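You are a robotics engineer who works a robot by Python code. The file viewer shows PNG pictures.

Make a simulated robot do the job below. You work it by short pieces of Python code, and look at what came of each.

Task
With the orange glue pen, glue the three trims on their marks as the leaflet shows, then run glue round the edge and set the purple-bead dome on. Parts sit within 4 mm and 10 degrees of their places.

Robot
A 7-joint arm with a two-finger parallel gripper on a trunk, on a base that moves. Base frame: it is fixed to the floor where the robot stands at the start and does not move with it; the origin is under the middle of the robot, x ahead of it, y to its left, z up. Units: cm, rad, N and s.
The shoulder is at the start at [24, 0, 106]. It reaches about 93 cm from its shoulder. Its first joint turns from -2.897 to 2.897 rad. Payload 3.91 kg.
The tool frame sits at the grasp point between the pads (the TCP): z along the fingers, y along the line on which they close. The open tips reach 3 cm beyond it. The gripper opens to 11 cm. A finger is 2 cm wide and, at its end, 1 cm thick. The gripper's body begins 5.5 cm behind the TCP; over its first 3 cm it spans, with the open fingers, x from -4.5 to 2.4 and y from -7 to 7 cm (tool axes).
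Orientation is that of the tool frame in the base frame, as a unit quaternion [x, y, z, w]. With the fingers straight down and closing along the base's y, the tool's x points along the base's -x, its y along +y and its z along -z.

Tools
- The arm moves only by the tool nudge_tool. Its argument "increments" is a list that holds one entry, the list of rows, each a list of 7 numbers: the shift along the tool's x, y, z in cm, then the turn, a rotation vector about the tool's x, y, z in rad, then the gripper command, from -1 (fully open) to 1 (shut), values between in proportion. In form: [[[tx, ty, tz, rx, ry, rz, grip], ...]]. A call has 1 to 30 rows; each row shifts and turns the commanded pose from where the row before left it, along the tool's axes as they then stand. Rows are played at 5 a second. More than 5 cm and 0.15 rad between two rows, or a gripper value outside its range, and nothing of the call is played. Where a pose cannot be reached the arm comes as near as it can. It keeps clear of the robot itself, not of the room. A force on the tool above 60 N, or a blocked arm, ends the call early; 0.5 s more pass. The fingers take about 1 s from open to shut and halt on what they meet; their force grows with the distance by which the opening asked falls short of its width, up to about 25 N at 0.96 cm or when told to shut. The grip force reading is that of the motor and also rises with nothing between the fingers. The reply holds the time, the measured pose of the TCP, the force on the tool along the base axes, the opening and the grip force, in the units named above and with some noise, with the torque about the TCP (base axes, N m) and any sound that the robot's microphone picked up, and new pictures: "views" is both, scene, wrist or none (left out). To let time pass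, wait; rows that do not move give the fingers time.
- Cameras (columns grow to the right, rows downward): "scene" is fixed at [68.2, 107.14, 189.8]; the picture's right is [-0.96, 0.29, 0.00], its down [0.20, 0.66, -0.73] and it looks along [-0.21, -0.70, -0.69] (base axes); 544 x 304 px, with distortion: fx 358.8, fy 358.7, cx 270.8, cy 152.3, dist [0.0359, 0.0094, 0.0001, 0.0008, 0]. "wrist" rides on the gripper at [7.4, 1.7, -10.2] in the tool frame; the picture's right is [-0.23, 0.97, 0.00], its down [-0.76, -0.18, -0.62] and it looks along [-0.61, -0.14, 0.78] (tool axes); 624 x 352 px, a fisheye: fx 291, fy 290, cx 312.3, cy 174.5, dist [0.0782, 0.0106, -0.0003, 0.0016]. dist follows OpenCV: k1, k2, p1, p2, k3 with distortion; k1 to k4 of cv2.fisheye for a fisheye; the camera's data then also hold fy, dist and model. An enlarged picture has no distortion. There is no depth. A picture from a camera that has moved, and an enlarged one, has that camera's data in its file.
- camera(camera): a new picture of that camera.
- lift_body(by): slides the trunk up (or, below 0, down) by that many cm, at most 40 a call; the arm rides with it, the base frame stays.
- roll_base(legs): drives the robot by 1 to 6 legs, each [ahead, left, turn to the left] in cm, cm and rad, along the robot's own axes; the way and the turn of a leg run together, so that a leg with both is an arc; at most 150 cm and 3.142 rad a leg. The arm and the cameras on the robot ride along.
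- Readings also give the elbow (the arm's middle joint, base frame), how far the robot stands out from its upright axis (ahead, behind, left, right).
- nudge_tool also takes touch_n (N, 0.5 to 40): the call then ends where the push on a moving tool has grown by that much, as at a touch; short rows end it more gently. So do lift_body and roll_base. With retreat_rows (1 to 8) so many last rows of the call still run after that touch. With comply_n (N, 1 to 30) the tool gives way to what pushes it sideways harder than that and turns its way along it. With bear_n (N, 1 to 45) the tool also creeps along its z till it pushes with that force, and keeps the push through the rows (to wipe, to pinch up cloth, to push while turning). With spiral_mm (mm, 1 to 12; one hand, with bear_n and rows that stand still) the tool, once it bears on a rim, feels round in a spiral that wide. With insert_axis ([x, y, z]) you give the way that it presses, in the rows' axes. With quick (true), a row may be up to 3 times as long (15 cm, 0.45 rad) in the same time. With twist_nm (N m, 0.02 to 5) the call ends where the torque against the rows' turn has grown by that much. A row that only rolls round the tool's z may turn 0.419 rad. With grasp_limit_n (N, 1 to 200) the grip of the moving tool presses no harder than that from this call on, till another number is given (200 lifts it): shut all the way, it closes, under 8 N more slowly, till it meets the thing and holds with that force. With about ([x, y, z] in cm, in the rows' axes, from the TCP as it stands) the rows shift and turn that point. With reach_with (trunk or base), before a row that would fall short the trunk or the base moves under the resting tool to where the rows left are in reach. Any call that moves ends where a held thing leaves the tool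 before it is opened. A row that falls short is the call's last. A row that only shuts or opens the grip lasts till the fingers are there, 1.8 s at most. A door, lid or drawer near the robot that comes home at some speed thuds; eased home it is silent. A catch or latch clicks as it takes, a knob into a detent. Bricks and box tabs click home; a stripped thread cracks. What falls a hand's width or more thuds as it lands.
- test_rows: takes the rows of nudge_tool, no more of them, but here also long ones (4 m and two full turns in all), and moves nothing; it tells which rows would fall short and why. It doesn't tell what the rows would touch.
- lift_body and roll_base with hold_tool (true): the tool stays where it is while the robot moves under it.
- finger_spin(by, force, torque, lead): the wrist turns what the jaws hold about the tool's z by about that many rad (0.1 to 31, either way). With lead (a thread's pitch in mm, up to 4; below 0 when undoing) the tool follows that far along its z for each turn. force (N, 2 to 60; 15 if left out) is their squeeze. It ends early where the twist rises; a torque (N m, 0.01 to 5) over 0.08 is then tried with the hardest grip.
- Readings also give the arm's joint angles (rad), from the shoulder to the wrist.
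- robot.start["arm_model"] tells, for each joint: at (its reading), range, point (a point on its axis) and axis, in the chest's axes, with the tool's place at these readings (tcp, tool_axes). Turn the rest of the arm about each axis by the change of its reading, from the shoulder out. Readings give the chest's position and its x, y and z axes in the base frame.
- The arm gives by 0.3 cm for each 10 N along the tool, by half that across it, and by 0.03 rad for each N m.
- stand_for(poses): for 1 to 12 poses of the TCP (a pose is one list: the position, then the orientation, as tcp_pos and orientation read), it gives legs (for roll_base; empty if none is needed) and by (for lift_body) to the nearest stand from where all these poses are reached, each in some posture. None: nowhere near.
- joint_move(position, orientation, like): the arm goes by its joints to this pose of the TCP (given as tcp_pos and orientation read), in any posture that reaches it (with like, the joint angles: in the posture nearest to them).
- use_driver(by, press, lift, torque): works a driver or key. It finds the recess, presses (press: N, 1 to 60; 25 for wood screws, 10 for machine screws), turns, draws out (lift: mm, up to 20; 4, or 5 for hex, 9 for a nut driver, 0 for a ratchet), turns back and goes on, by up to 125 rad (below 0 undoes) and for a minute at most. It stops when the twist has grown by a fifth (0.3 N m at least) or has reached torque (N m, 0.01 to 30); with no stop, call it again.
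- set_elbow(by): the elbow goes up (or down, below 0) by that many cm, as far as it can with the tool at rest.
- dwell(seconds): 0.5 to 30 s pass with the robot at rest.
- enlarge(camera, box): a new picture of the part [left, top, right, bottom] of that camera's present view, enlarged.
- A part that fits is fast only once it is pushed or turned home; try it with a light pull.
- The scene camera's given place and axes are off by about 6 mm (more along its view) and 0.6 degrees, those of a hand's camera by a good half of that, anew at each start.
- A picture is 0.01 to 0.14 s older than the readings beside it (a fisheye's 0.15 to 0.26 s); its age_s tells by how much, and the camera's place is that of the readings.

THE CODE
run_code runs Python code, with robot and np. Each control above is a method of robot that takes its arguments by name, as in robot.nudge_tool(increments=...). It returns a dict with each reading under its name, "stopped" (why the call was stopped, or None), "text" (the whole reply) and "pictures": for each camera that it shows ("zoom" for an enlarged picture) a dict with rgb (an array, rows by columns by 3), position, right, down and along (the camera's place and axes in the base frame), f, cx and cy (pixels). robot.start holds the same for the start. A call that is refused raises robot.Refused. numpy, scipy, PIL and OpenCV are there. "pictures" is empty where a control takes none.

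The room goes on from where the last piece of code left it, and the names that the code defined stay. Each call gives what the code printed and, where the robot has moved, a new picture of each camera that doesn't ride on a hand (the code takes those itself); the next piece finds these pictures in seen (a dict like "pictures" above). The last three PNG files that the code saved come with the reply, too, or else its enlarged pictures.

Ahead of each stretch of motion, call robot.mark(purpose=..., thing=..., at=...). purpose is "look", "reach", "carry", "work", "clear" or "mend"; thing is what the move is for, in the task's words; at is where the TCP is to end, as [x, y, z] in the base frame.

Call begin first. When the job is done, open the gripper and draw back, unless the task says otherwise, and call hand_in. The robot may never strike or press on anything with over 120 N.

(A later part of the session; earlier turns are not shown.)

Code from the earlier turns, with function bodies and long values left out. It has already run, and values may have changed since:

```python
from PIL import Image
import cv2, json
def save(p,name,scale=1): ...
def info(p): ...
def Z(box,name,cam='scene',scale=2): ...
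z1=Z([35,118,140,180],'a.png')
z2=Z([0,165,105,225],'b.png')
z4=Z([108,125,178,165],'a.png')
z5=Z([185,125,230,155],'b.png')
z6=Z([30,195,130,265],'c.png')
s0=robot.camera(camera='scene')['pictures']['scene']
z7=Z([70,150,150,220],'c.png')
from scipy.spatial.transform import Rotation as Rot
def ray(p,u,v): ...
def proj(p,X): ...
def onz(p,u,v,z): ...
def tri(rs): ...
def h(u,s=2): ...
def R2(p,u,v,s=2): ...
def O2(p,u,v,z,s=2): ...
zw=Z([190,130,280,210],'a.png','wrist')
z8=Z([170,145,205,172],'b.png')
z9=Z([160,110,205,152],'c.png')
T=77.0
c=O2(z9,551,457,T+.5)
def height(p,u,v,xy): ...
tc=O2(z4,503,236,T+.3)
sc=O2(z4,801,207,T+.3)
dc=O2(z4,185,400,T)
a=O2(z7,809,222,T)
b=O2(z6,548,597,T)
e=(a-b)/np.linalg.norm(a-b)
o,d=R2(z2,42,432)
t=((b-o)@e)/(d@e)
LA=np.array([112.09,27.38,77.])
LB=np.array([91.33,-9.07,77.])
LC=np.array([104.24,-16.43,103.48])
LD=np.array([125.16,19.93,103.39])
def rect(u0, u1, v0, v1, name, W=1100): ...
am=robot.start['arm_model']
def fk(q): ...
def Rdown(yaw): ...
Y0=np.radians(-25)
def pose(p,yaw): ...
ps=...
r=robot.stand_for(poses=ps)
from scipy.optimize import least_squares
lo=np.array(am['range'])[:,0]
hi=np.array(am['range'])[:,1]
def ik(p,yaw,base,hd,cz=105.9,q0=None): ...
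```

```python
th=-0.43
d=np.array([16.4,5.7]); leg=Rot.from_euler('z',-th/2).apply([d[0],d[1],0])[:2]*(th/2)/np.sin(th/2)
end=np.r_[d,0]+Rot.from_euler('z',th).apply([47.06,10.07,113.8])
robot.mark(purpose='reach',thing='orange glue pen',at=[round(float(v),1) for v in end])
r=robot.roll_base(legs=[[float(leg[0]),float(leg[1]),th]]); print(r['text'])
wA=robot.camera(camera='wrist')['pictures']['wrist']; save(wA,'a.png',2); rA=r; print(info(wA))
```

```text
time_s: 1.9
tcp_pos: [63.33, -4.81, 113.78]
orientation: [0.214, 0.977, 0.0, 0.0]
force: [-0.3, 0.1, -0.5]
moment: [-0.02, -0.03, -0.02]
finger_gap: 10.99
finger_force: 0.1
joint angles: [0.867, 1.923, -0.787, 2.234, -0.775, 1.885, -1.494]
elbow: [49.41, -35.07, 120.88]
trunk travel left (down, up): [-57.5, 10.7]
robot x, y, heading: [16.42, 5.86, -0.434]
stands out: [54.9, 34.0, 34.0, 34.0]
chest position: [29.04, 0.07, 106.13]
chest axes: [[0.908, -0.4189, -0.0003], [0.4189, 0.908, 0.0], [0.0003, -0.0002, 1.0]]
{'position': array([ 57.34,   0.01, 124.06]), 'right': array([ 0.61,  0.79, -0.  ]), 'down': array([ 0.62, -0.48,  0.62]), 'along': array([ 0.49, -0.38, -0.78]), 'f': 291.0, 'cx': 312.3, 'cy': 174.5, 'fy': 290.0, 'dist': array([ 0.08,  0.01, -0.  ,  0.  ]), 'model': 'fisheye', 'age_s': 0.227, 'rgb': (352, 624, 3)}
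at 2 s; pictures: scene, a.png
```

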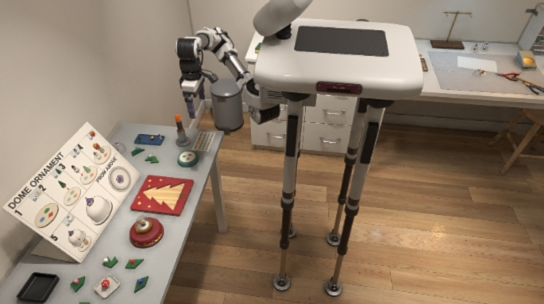

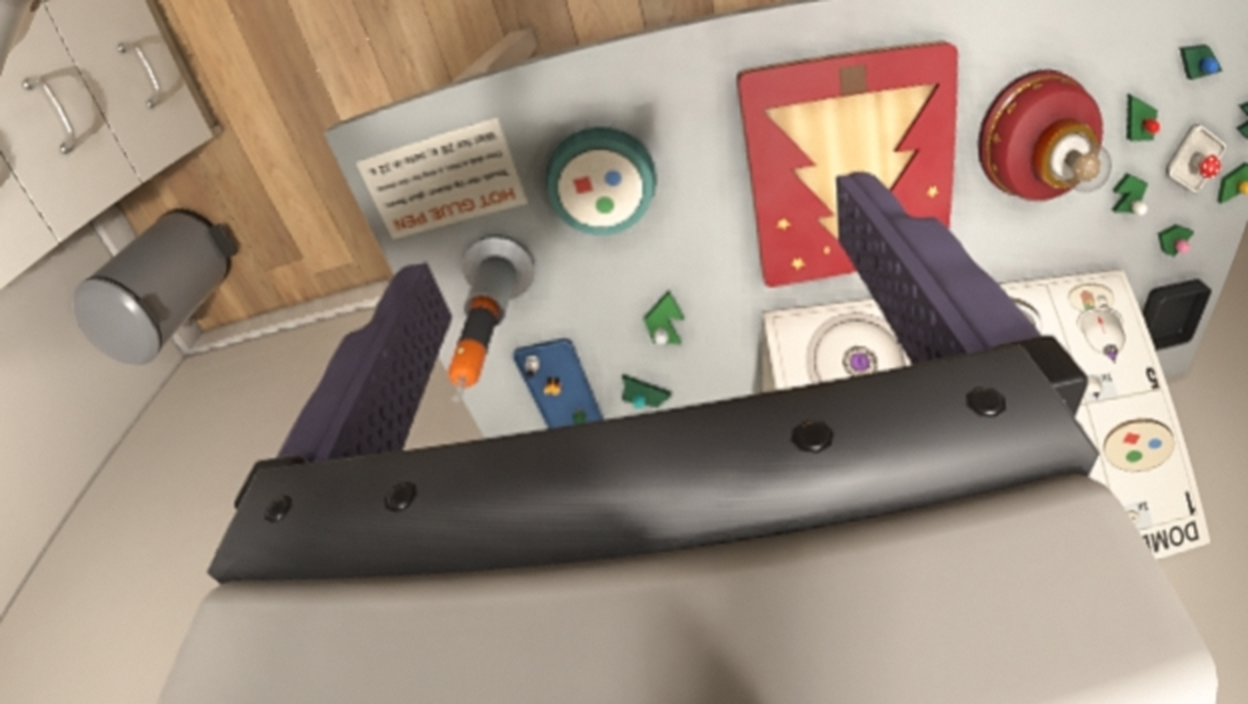

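```python
def ZW(box,name,scale=2): return Z(box,name,'wrist',scale)
A1=ZW([268,58,334,124],'a.png')
A2=ZW([205,112,299,206],'b.png')
A3=ZW([250,160,310,220],'c.png')
for p in (A1,A2,A3): print(info(p))
```

```text
{'position': array([ 57.34,   0.01, 124.06]), 'right': array([ 0.61,  0.79, -0.  ]), 'down': array([ 0.62, -0.48,  0.62]), 'along': array([ 0.49, -0.38, -0.78]), 'f': 2327.8, 'cx': 407.5, 'cy': 1006.5, 'age_s': 0.227, 'rgb': (624, 624, 3)}
{'position': array([ 57.34,   0.01, 124.06]), 'right': array([ 0.61,  0.79, -0.  ]), 'down': array([ 0.62, -0.48,  0.62]), 'along': array([ 0.49, -0.38, -0.78]), 'f': 1830.5, 'cx': 707.2, 'cy': 415.3, 'age_s': 0.227, 'rgb': (624, 624, 3)}
{'position': array([ 57.34,   0.01, 124.06]), 'right': array([ 0.61,  0.79, -0.  ]), 'down': array([ 0.62, -0.48,  0.62]), 'along': array([ 0.49, -0.38, -0.78]), 'f': 2327.8, 'cx': 574.9, 'cy': 184.4, 'age_s': 0.227, 'rgb': (624, 624, 3)}
at 2 s; pictures: a.png, b.png, c.png
```

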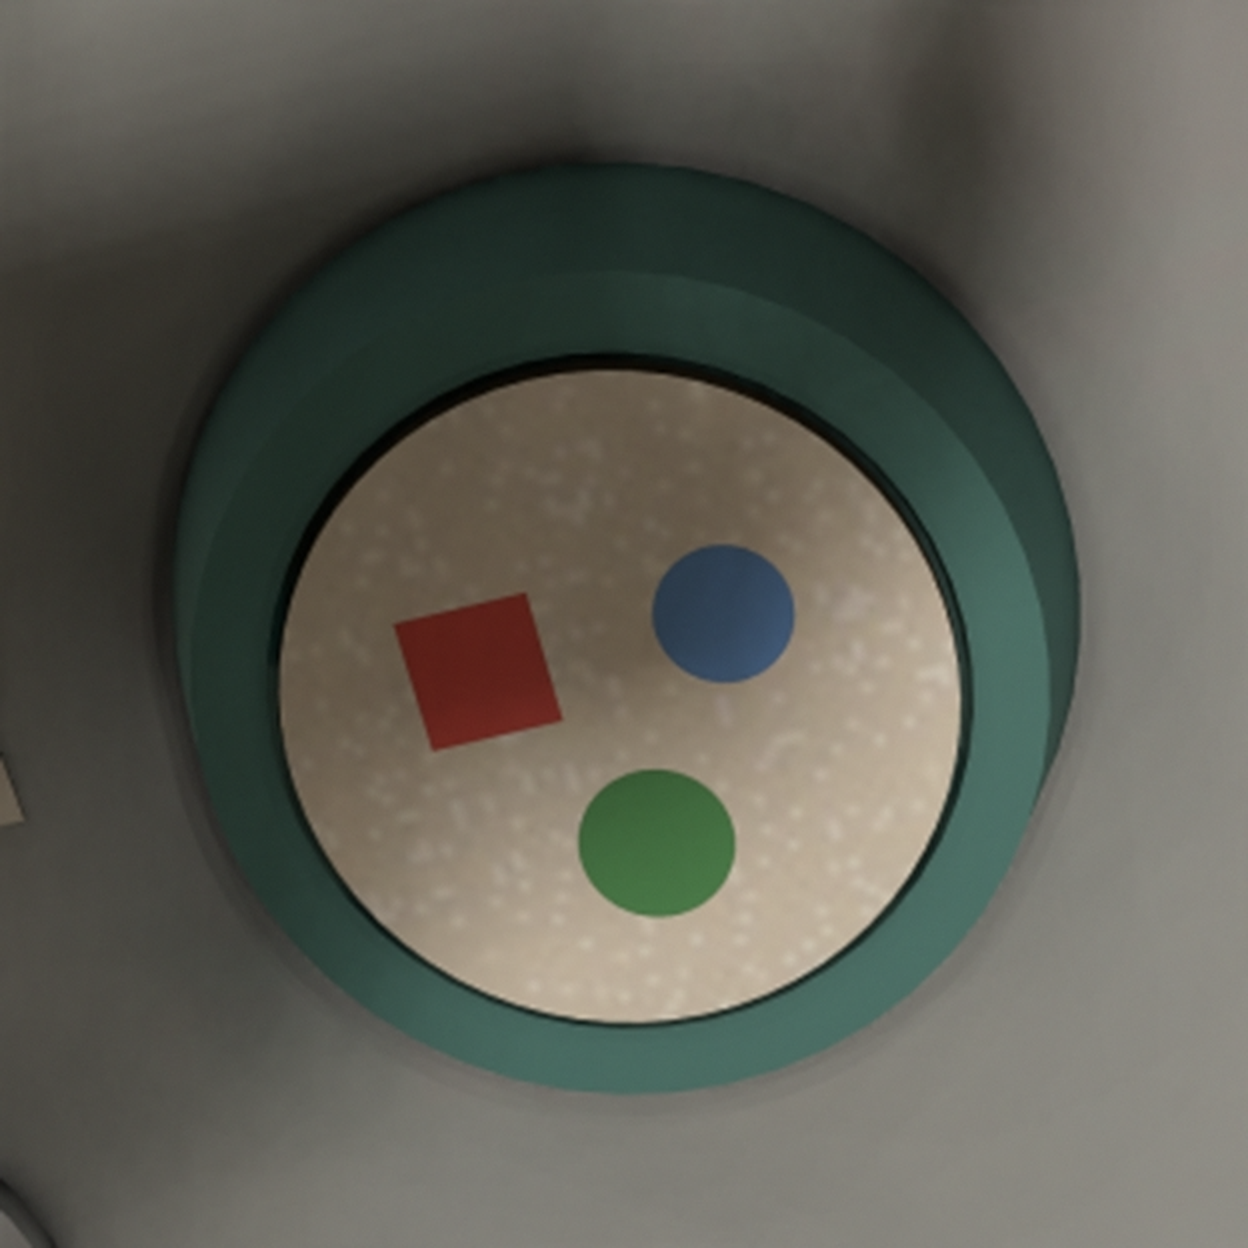

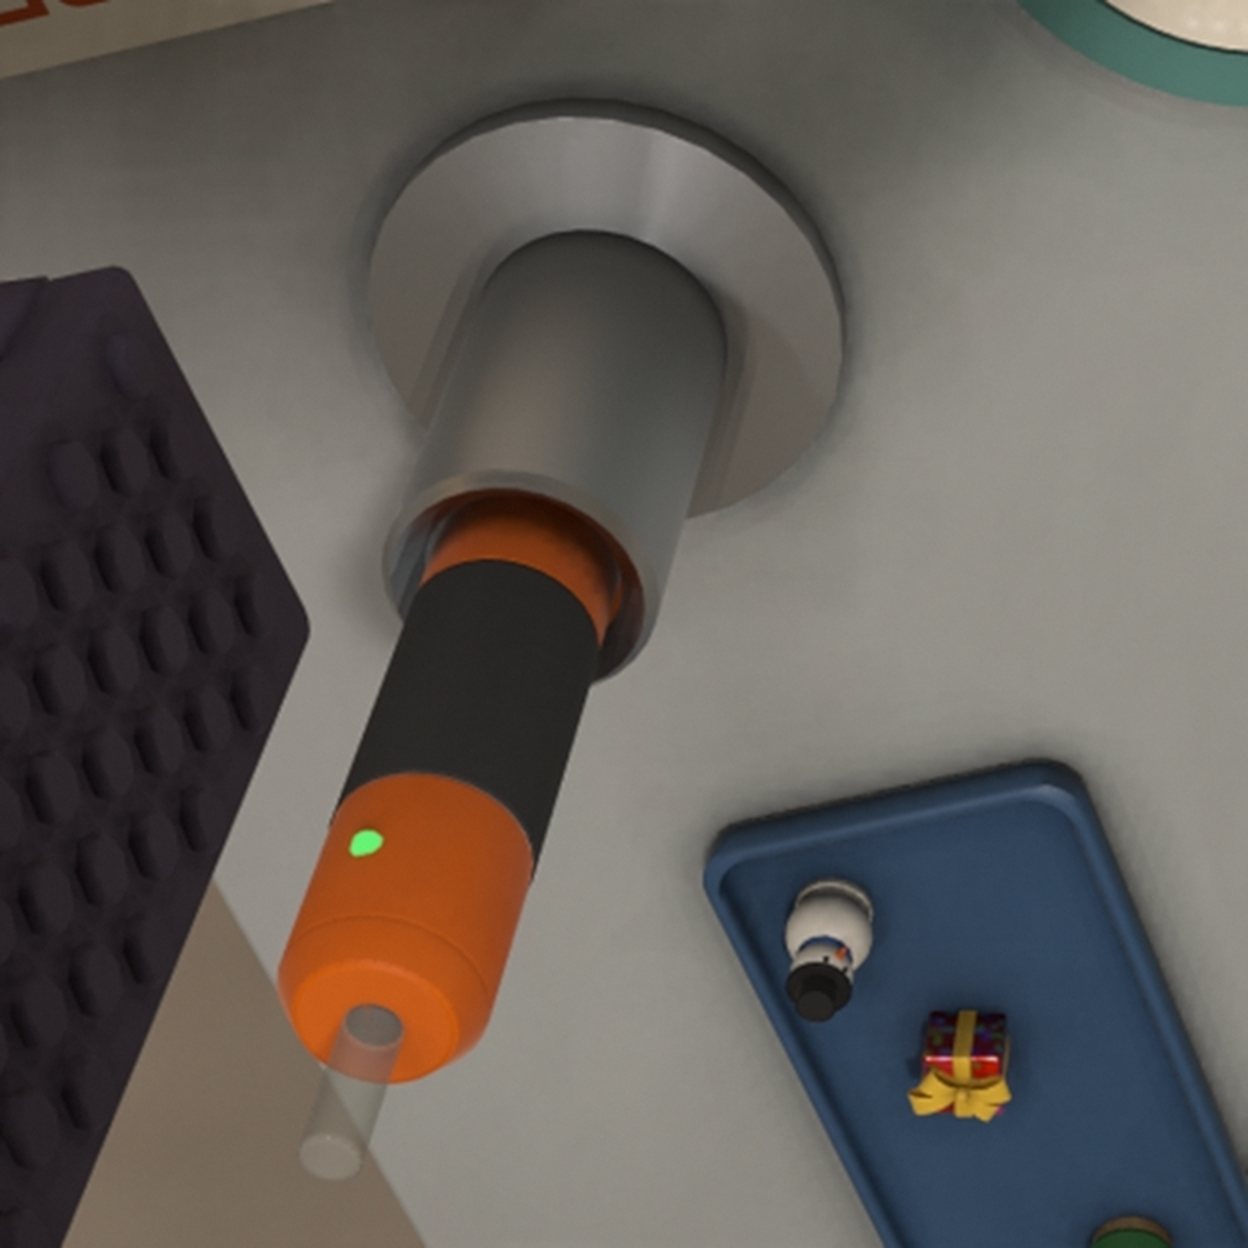

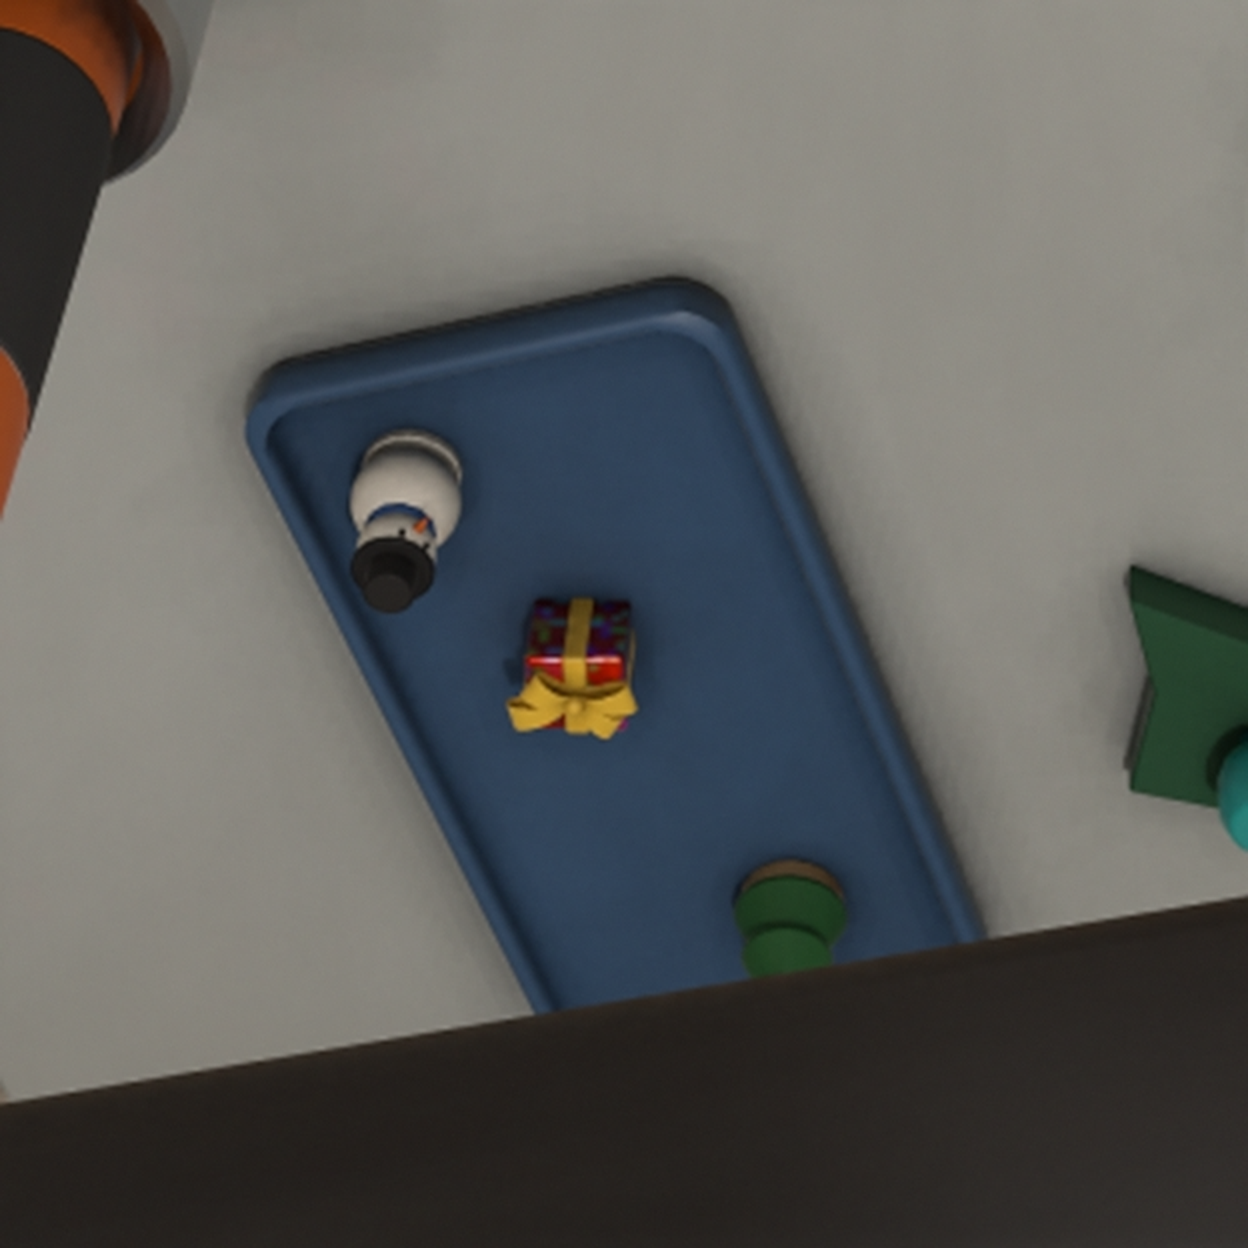

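```python
A4=ZW([170,50,275,170],'a.png')
A5=ZW([385,70,465,150],'b.png')
A6=ZW([300,135,420,215],'c.png')
print(proj(A4,np.array(rA['tcp_pos'])+Rot.from_quat(rA['orientation']).apply([[1,-5.5,3],[-1,-5.5,3]]))*2+.5)
print(proj(A5,np.array(rA['tcp_pos'])+Rot.from_quat(rA['orientation']).apply([[1,5.5,3],[-1,5.5,3]]))*2+.5)
print(repr(wA['position']),[list(wA[k]) for k in('right','down','along')])
```

```text
[[ 534.13  928.03]
 [ 680.61 1201.01]]
[[412.17 445.19]
 [415.08 917.39]]
array([ 57.34,   0.01, 124.06]) [[np.float64(0.613), np.float64(0.7901), np.float64(-0.0011)], [np.float64(0.6178), np.float64(-0.4784), np.float64(0.6241)], [np.float64(0.4926), np.float64(-0.3832), np.float64(-0.7813)]]
at 2 s; pictures: a.png, b.png, c.png
```

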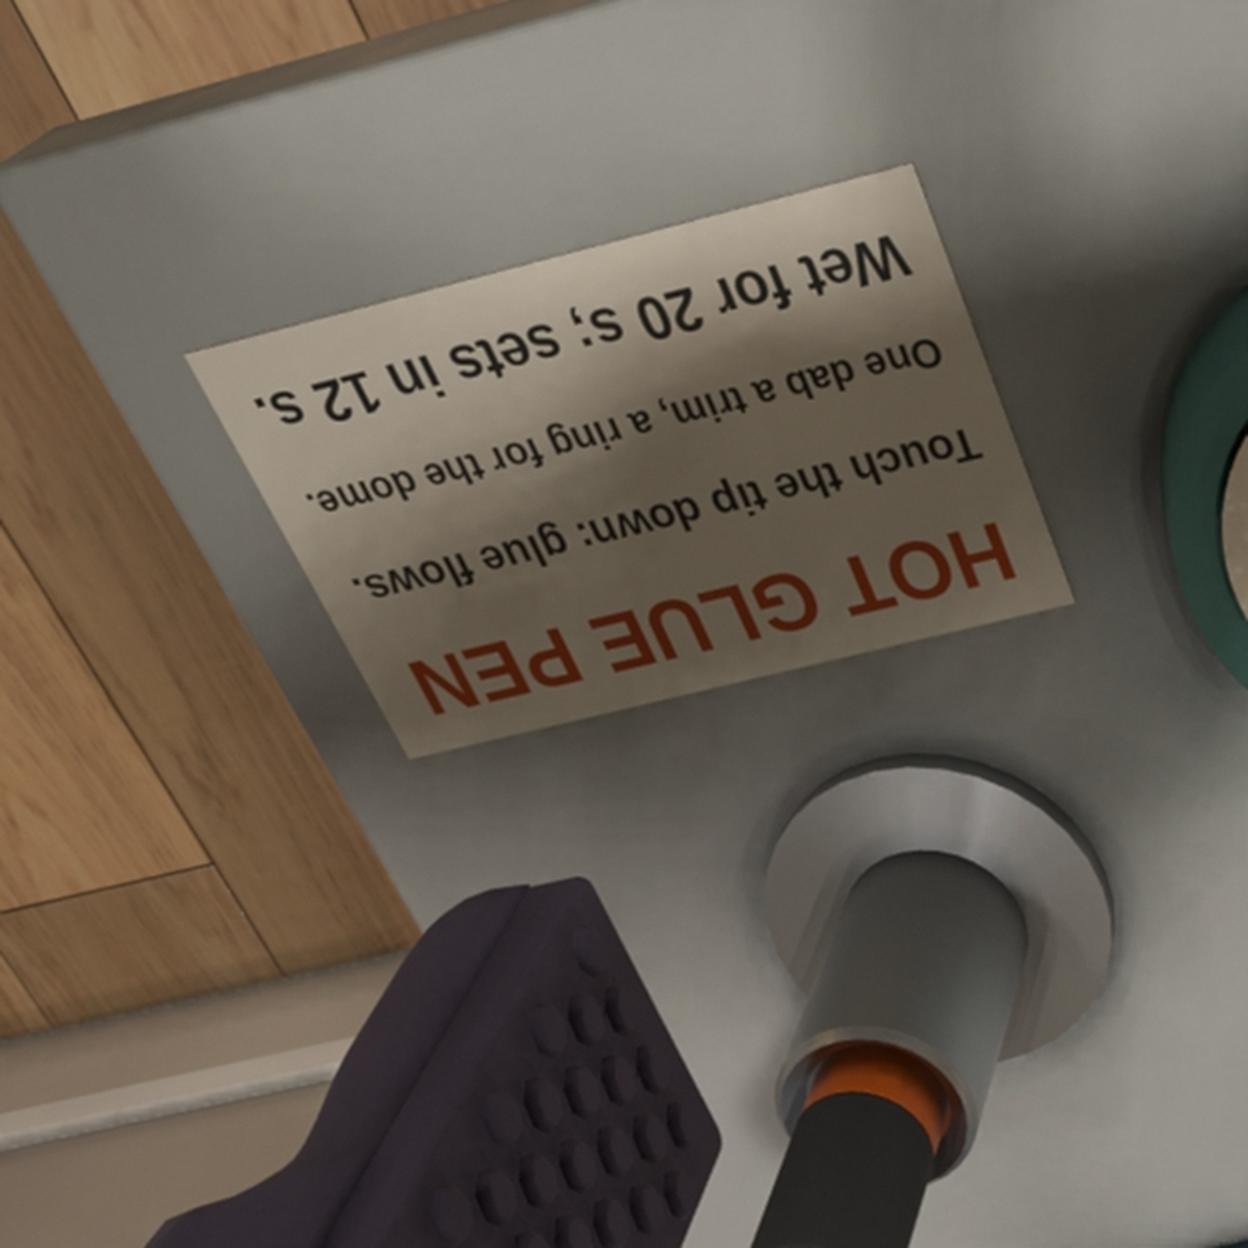

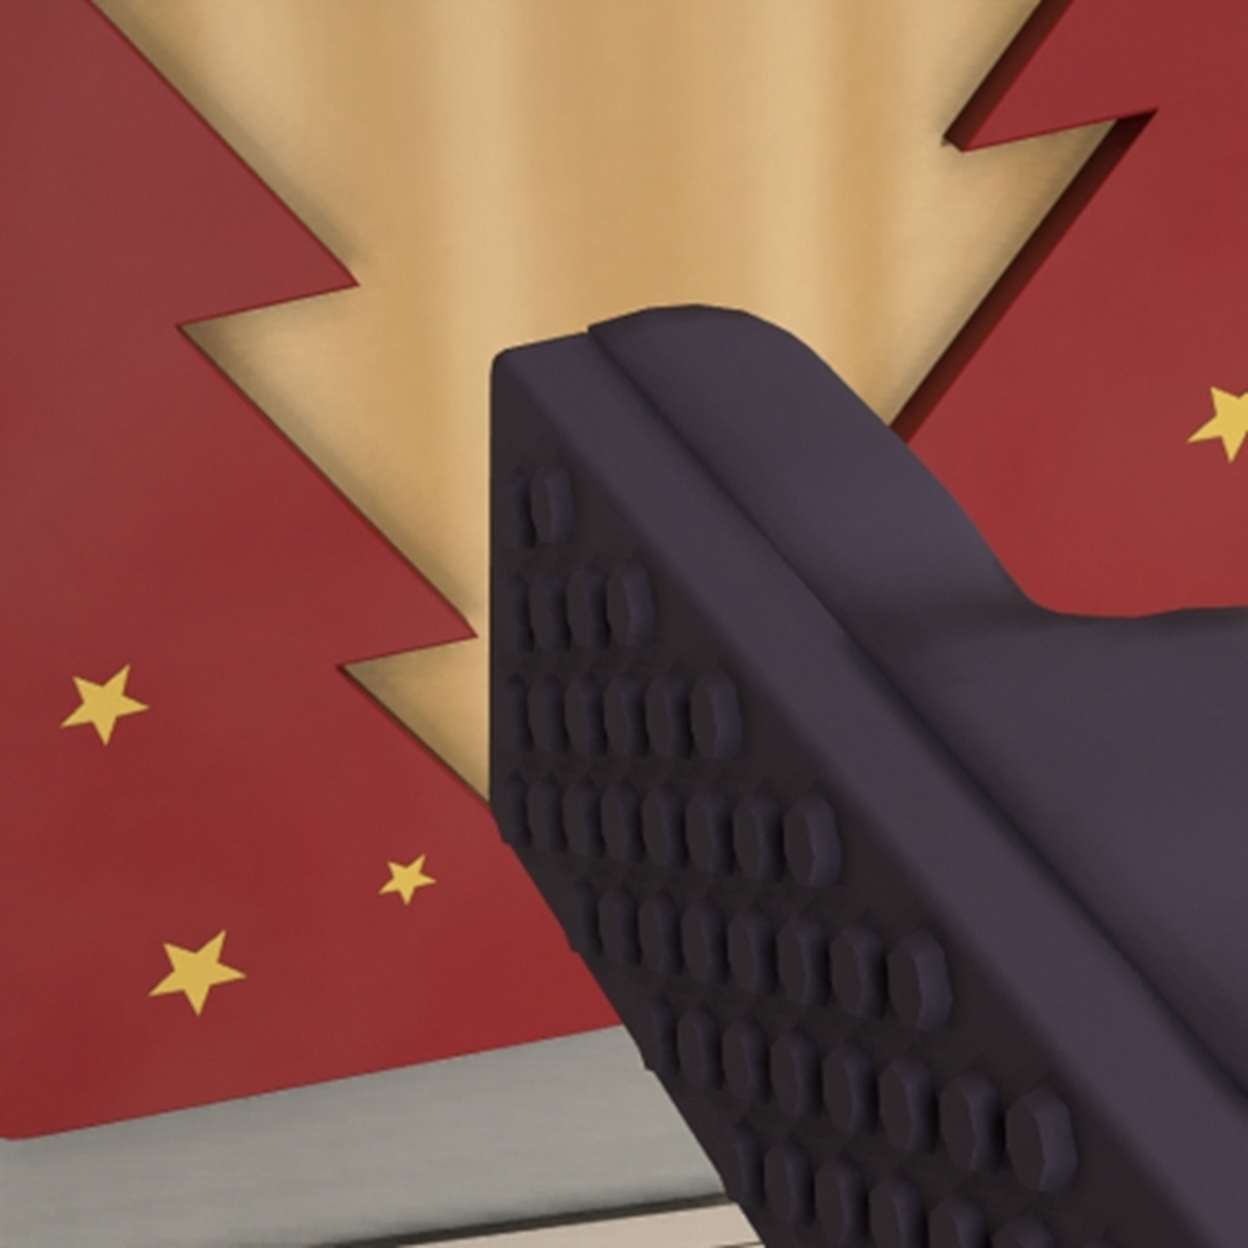

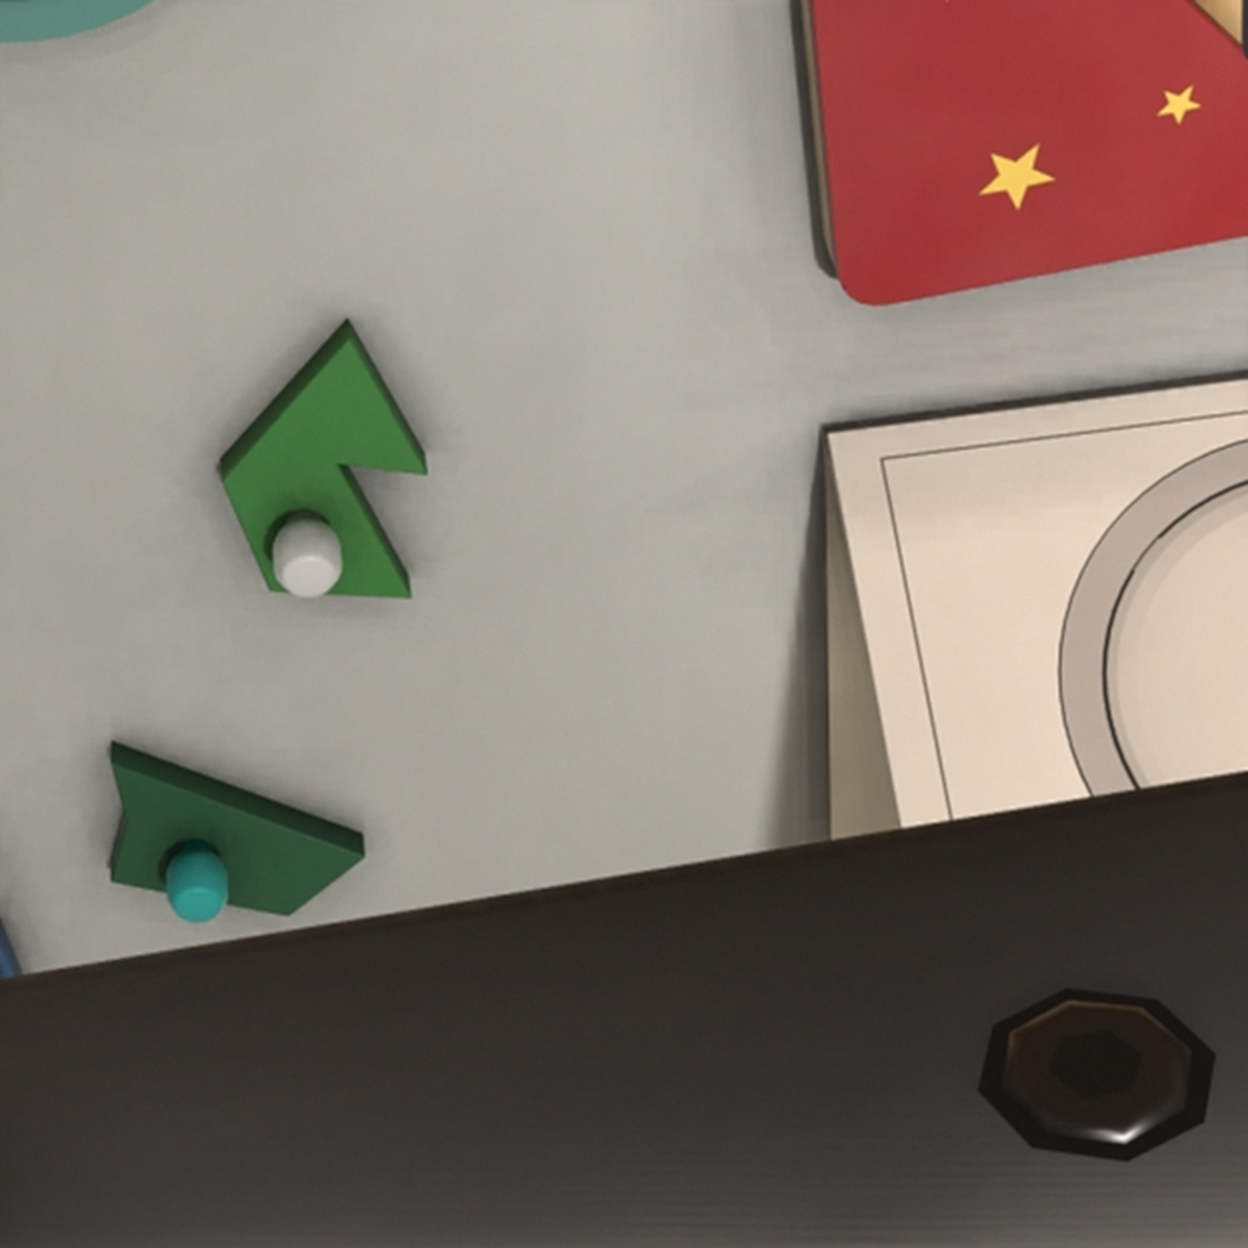

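```python
OBS=[]  # (pic, view, name, u, v) in 2x-display px
def add(p,view,**k):
    for n,uv in k.items(): OBS.append((p,view,n,h(uv[0]),h(uv[1])))
add(z8,'S',g=(468,257),b=(557,313),r1=(572,198),r2=(639,205),r3=(619,251),r4=(552,244),c3=(636,107),c4=(1023,146))
add(z5,'S',c1=(713,156),c2=(386,127),c3=(218,505),c4=(565,540))
add(z9,'S',ptop=(465,71),stick=(454,15),led=(516,125))
add(z4,'S',hat=(786,146),tip=(482,167),bead=(136,276),p1=(566,543),p2=(652,572),p3=(779,564))
add(z7,'S',s1=(888,269),s2=(881,315),s3=(983,263),s4=(882,494),lf=(793,221))
add(zw,'0',g=(536,786),b=(622,690),r3=(499,637),r4=(499,706),c4=(93,148))
add(A1,'A',g=(657,842),b=(723,613),r1=(433,751),r2=(394,624),r3=(526,592),r4=(563,719))
add(A2,'A',ptop=(374,1025),stick=(330,1156),led=(366,842))
add(A3,'A',hat=(388,592))
add(A4,'A',c1=(185,354),c2=(410,759),c3=(1075,602),c4=(912,163))
add(A5,'A',s1=(198,973),s2=(407,880),s3=(105,705),s4=(1232,423))
add(A6,'A',s1=(1017,177),s2=(1179,104),lf=(882,459),p1=(411,598),p2=(427,474),p3=(348,333))
# fingertip pad corners in the tool frame
FING=[(A4,rA,(1,-1),(588,875)),(A4,rA,(-1,-1),(724,1143)),(A5,rA,(1,1),(492,353)),(A5,rA,(-1,1),(490,803))]
def corr(p,x):
    q=dict(p); B=np.stack([p['right'],p['down'],p['along']],1)
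    B2=B@Rot.from_rotvec(x[3:6]).as_matrix()
    q['position']=np.array(p['position'])+B@x[:3]; q['right'],q['down'],q['along']=B2.T
    return q
def BA(useF=True,verbose=True,extra=None):
    global XW,XS,PT,XV
    names=sorted({o[2] for o in OBS}); 
    names=[n for n in names if len({o[1] for o in OBS if o[2]==n})>1]
    obs=[o for o in OBS if o[2] in names]
    views=sorted({o[1] for o in obs}-{'S'})
    P0=np.array([tri([ray(o[0],o[3],o[4]) for o in obs if o[2]==n])[0] for n in names])
    nv=len(views)
    def f(x,det=False):
        xw,xs=x[:6],x[6:12]; fp=x[12:15]; xv=x[15:15+6*nv].reshape(-1,6); P=x[15+6*nv:].reshape(-1,3)
        r=[]
        for p,v,n,u,vv in obs:
            q=corr(p,xs) if v=='S' else corr(p,xw+xv[views.index(v)])
            r+=list((proj(q,P[names.index(n)])[0]-[u,vv])/1.0)
        if det: return np.array(r).reshape(-1,2)
        if useF:
            for p,rd,(sx,sy),uv in FING:
                X=np.array(rd['tcp_pos'])+Rot.from_quat(rd['orientation']).apply([sx*(1+fp[0]),sy*(rd['finger_gap']/2+fp[1]),3+fp[2]])
                r+=list((proj(corr(p,xw),X)[0]-[h(uv[0]),h(uv[1])])/3.0)
        r+=list(fp/[.05,.06,.08])
        r+=list(xw/[.3,.3,.4,.006,.006,.006])+list(xs/[.6,.6,1,.01,.01,.01])
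        r+=list((xv/[.03,.03,.03,.001,.001,.001]).ravel())
        g=lambda n:P[names.index(n)]
        for grp in (['g','b','r1','r2','r3','r4'],['c1','c2','c3','c4'],['s1','s2','s3','s4']):
            zs=np.array([g(n)[2] for n in grp if n in names]); r+=list((zs-zs.mean())/0.01)
        if extra: r+=list(extra(g))
        return np.array(r)
    s=least_squares(f,np.r_[np.zeros(15+6*nv),P0.ravel()],loss='soft_l1',f_scale=2,x_scale='jac')
    XW,XS=s.x[:6],s.x[6:12]; XV=dict(zip(views,s.x[15:15+6*nv].reshape(-1,6))); PT=dict(zip(names,s.x[15+6*nv:].reshape(-1,3)))
    sd=np.sqrt(np.diag(np.linalg.inv(s.jac.T@s.jac)))
    if verbose:
        print('XW',XW[:3],np.degrees(XW[3:]),'sd',sd[:3],np.degrees(sd[3:6]));print('XS',XS[:3],np.degrees(XS[3:]),'fing',s.x[12:15])
        res=f(s.x,True); print('rms',np.sqrt((res**2).mean()),[(o[1],o[2],np.round(e,1).tolist()) for o,e in zip(obs,res) if np.abs(e).max()>2])
        for i,n in enumerate(names): print(n,PT[n],sd[15+6*nv+3*i:18+6*nv+3*i])
BA()
```

```text
XW [-0.28  0.42 -0.03] [ 0.22 -0.1   0.31] sd [0.07 0.08 0.16] [0.22 0.22 0.14]
XS [-0.18  0.17  0.35] [ 0.45 -0.05 -0.11] fing [-0.05  0.03  0.01]
rms 0.2491204115868344 []
b [ 70.85 -12.    79.7 ] [0.18 0.13 0.31]
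c1 [ 55.79 -28.77  77.62] [0.16 0.17 0.32]
c2 [ 63.07 -32.06  77.62] [0.17 0.19 0.32]
c3 [ 68.63 -19.8   77.62] [0.18 0.16 0.32]
c4 [ 61.35 -16.47  77.62] [0.15 0.13 0.32]
g [ 72.31 -14.04  79.7 ] [0.18 0.13 0.31]
hat [ 81.78 -31.53  80.39] [0.23 0.23 0.35]
led [ 70.59 -25.9   91.58] [0.17 0.18 0.32]
lf [91.79 -8.83 78.77] [0.27 0.18 0.33]
p1 [ 89.36 -18.02  78.23] [0.25 0.19 0.33]
p2 [ 87.02 -16.04  78.26] [0.24 0.18 0.33]
p3 [ 83.49 -15.4   78.17] [0.23 0.17 0.33]
ptop [ 71.69 -26.38  93.45] [0.17 0.19 0.31]
r1 [ 70.16 -15.19  79.7 ] [0.17 0.13 0.31]
r2 [ 68.93 -14.62  79.7 ] [0.17 0.13 0.31]
r3 [ 69.48 -13.39  79.7 ] [0.17 0.13 0.31]
r4 [ 70.71 -13.94  79.7 ] [0.17 0.13 0.31]
s1 [87.51 -3.88 79.26] [0.24 0.17 0.3 ]
s2 [87.95 -1.01 79.26] [0.25 0.18 0.3 ]
s3 [83.19 -2.97 79.26] [0.22 0.16 0.3 ]
s4 [88.41  9.79 79.26] [0.26 0.21 0.3 ]
stick [ 71.68 -26.37  95.58] [0.17 0.19 0.3 ]
at 2 s; pictures: none, as the robot has not moved
```

```python
LAST=dict(rA); GR=[-1.0]
def g_of(gap): return float(np.clip(1-2*gap/11,-1,1))
def cur(): return np.array(LAST['tcp_pos'],float),Rot.from_quat(LAST['orientation'])
def plan(wps,smax=4.5,acc=1.8,blend=3.0,s_end=0.5,s_start=0.6,start=None):
    """wps: list of (pos, Rot or None, grip or None). Smooth path, returns list of (pos,Rot,grip)."""
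    p0,R0=cur() if start is None else start[:2]
    P=[p0];Rs=[R0];G=[GR[0] if start is None else start[2]]
    for w in wps:
        P.append(np.array(w[0],float));Rs.append(w[1] if w[1] is not None else Rs[-1]);G.append(w[2] if w[2] is not None else G[-1])
    # 7-vector states: pos, rotvec (world, from R0), grip
    rv=[np.zeros(3)]
    for a,b in zip(Rs[:-1],Rs[1:]): 
        v=(b*R0.inv()).as_rotvec(); rv.append(v)
    K=smax/0.14
    S=np.array([np.r_[p,v*K,g] for p,v,g in zip(P,rv,G)])
    def nrm(d): d=np.atleast_2d(d); return np.maximum(np.linalg.norm(d[:,:3],axis=1),np.linalg.norm(d[:,3:6],axis=1))
    pts=[S[0]]
    bl=blend if hasattr(blend,'__len__') else [blend]*len(S)
    for i in range(1,len(S)-1):
        a,b,c=S[i-1],S[i],S[i+1]; la,lc=np.linalg.norm((b-a)[:3])+1e-6,np.linalg.norm((c-b)[:3])+1e-6
        fa=min(bl[i-1]/la,0.5 if i>1 else .9); fc=min(bl[i-1]/lc,0.5 if i<len(S)-2 else .9)
        u,v=b+(a-b)*fa,b+(c-b)*fc
        for t in np.linspace(0,1,15): pts.append((1-t)**2*u+2*t*(1-t)*b+t*t*v)
    pts.append(S[-1]); pts=np.array(pts)
    L=np.r_[0,np.cumsum(nrm(np.diff(pts,axis=0))+1e-9)]
    for n in range(1,200):
        k=np.arange(n); st=np.minimum(np.minimum(s_start+acc*(k+.5),s_end+acc*(n-1-k+.2)),smax)
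        if st.sum()>=L[-1]: break
    ss=np.cumsum(st)/st.sum()*L[-1]
    Q=np.stack([np.interp(ss,L,pts[:,j]) for j in range(7)],1)
    return [(q[:3],Rot.from_rotvec(q[3:6]/K)*R0,float(q[6])) for q in Q]
def rows_of(poses,start=None):
    p,R=cur() if start is None else start; rows=[]
    for q,Rq,g in poses:
        rows.append([float(v) for v in np.r_[R.inv().apply(q-p),(R.inv()*Rq).as_rotvec(),np.clip(g,-1,1)]]); p,R=q,Rq
    return rows
def run(poses,**kw):
    global LAST
    rows=rows_of(poses); t0=LAST['time_s']
    r=robot.nudge_tool(increments=[rows],**kw); LAST=r; GR[0]=rows[-1][6]
    p,R=cur(); e=p-poses[-1][0]
    print(f"[{len(rows)} rows] t {t0}->{r['time_s']} pos {p} err {e} rerr {np.degrees((R*poses[-1][1].inv()).as_rotvec())} F {r['force']} gap {r['finger_gap']} gf {r['finger_force']} stop {r['stopped']}", r.get('sound',''))
    return r
def mark(pu,th,at): robot.mark(purpose=pu,thing=th,at=[round(float(v),1) for v in at])
RD=Rdown(Y0)
tgt=np.array([71.7,-26.4,102.])
ps=plan([(tgt,RD,g_of(5.5))])
print(robot.test_rows(increments=[rows_of(ps)])['text'])
mark('reach','orange glue pen',tgt)
rB=run(ps); print(rB['text'])
wB=robot.camera(camera='wrist')['pictures']['wrist']; save(wB,'a.png',2)
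```

```text
every row is in reach
[8 rows] t 1.9->4.2 pos [ 71.47 -26.32 102.06] err [-0.23  0.08  0.06] rerr [ 0.27  0.17 -0.18] F [0.2, -0.2, 0.3] gap 5.93 gf 0.1 stop None 
time_s: 4.2
tcp_pos: [71.47, -26.32, 102.06]
orientation: [0.218, 0.976, 0.002, -0.002]
force: [0.2, -0.2, 0.3]
moment: [-0.01, -0.02, -0.02]
finger_gap: 5.93
finger_force: 0.1
joint angles: [1.223, 1.805, -1.248, 2.047, -1.208, 1.74, -2.241]
elbow: [38.74, -38.95, 115.22]
joints allow a turn about the tool's z of: [1.571, -0.698]
trunk travel left (down, up): [-57.5, 10.7]
robot x, y, heading: [16.46, 5.87, -0.434]
stands out: [68.8, 34.0, 34.0, 38.6]
chest position: [29.13, 0.05, 105.9]
chest axes: [[0.9079, -0.4193, 0.0], [0.4193, 0.9079, 0.0], [0.0, 0.0, 1.0]]
at 4 s; pictures: scene, a.png
```

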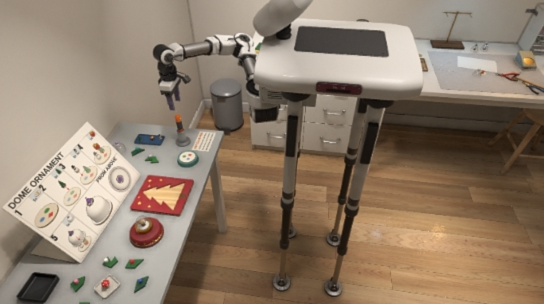

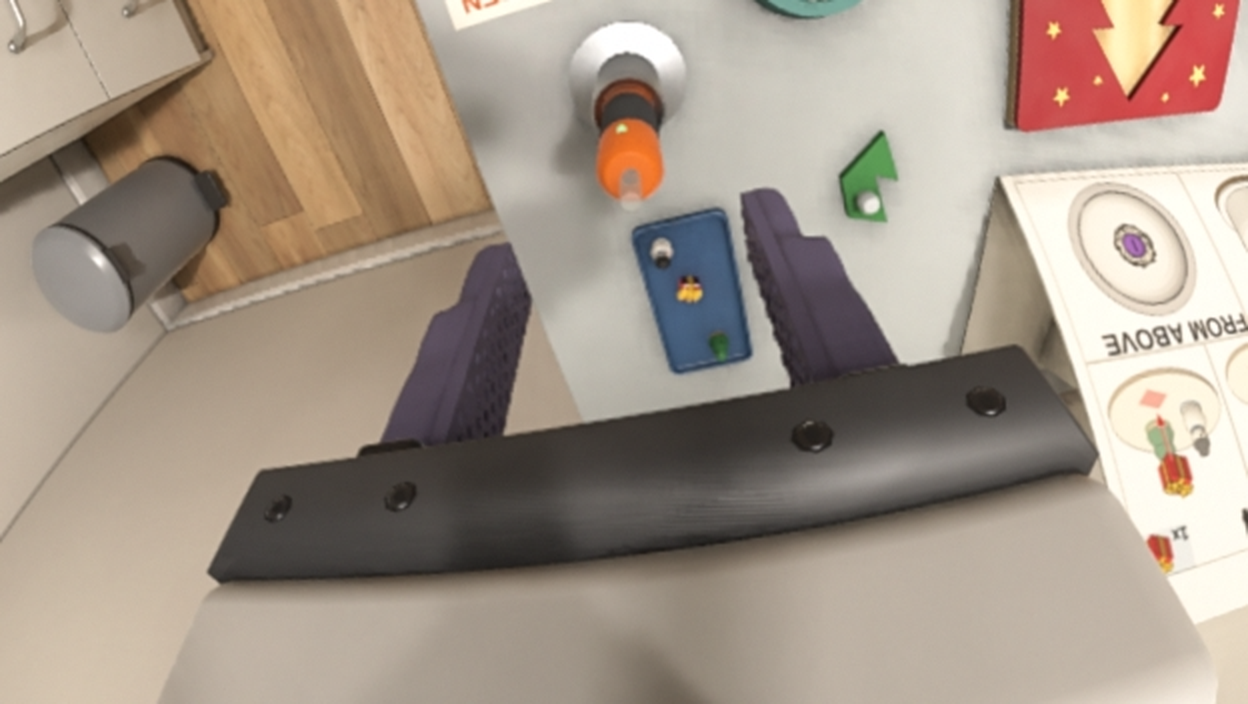

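```python
z=robot.enlarge(camera='wrist',box=[270,5,370,110]); print(z['text'],{k:v for k,v in z.items() if k not in('pictures','text')}); B1=z['pictures']['zoom']; save(B1,'a.png',2)
B2=ZW([305,100,395,190],'b.png')
B3=ZW([410,0,560,120],'c.png')
print(info(wB));print(info(B1)); print(info(B3))
```

```text
5.08 times; it has an f, cx and cy of its own {'stopped': None, '5.08 times; it has an f, cx and cy of its own': ''}
{'position': array([ 65.69, -21.52, 112.42]), 'right': array([0.62, 0.78, 0.  ]), 'down': array([ 0.61, -0.49,  0.62]), 'along': array([ 0.49, -0.38, -0.78]), 'f': 291.0, 'cx': 312.3, 'cy': 174.5, 'fy': 290.0, 'dist': array([ 0.08,  0.01, -0.  ,  0.  ]), 'model': 'fisheye', 'age_s': 0.218, 'rgb': (352, 624, 3)}
{'position': array([ 65.69, -21.52, 112.42]), 'right': array([0.62, 0.78, 0.  ]), 'down': array([ 0.61, -0.49,  0.62]), 'along': array([ 0.49, -0.38, -0.78]), 'f': 1479.5, 'cx': 267.9, 'cy': 957.0, 'age_s': 0.218, 'rgb': (624, 624, 3)}
{'position': array([ 65.69, -21.52, 112.42]), 'right': array([0.62, 0.78, 0.  ]), 'down': array([ 0.61, -0.49,  0.62]), 'along': array([ 0.49, -0.38, -0.78]), 'f': 756.6, 'cx': -264.2, 'cy': 699.6, 'age_s': 0.218, 'rgb': (624, 624, 3)}
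at 4 s; pictures: a.png, b.png, c.png
```

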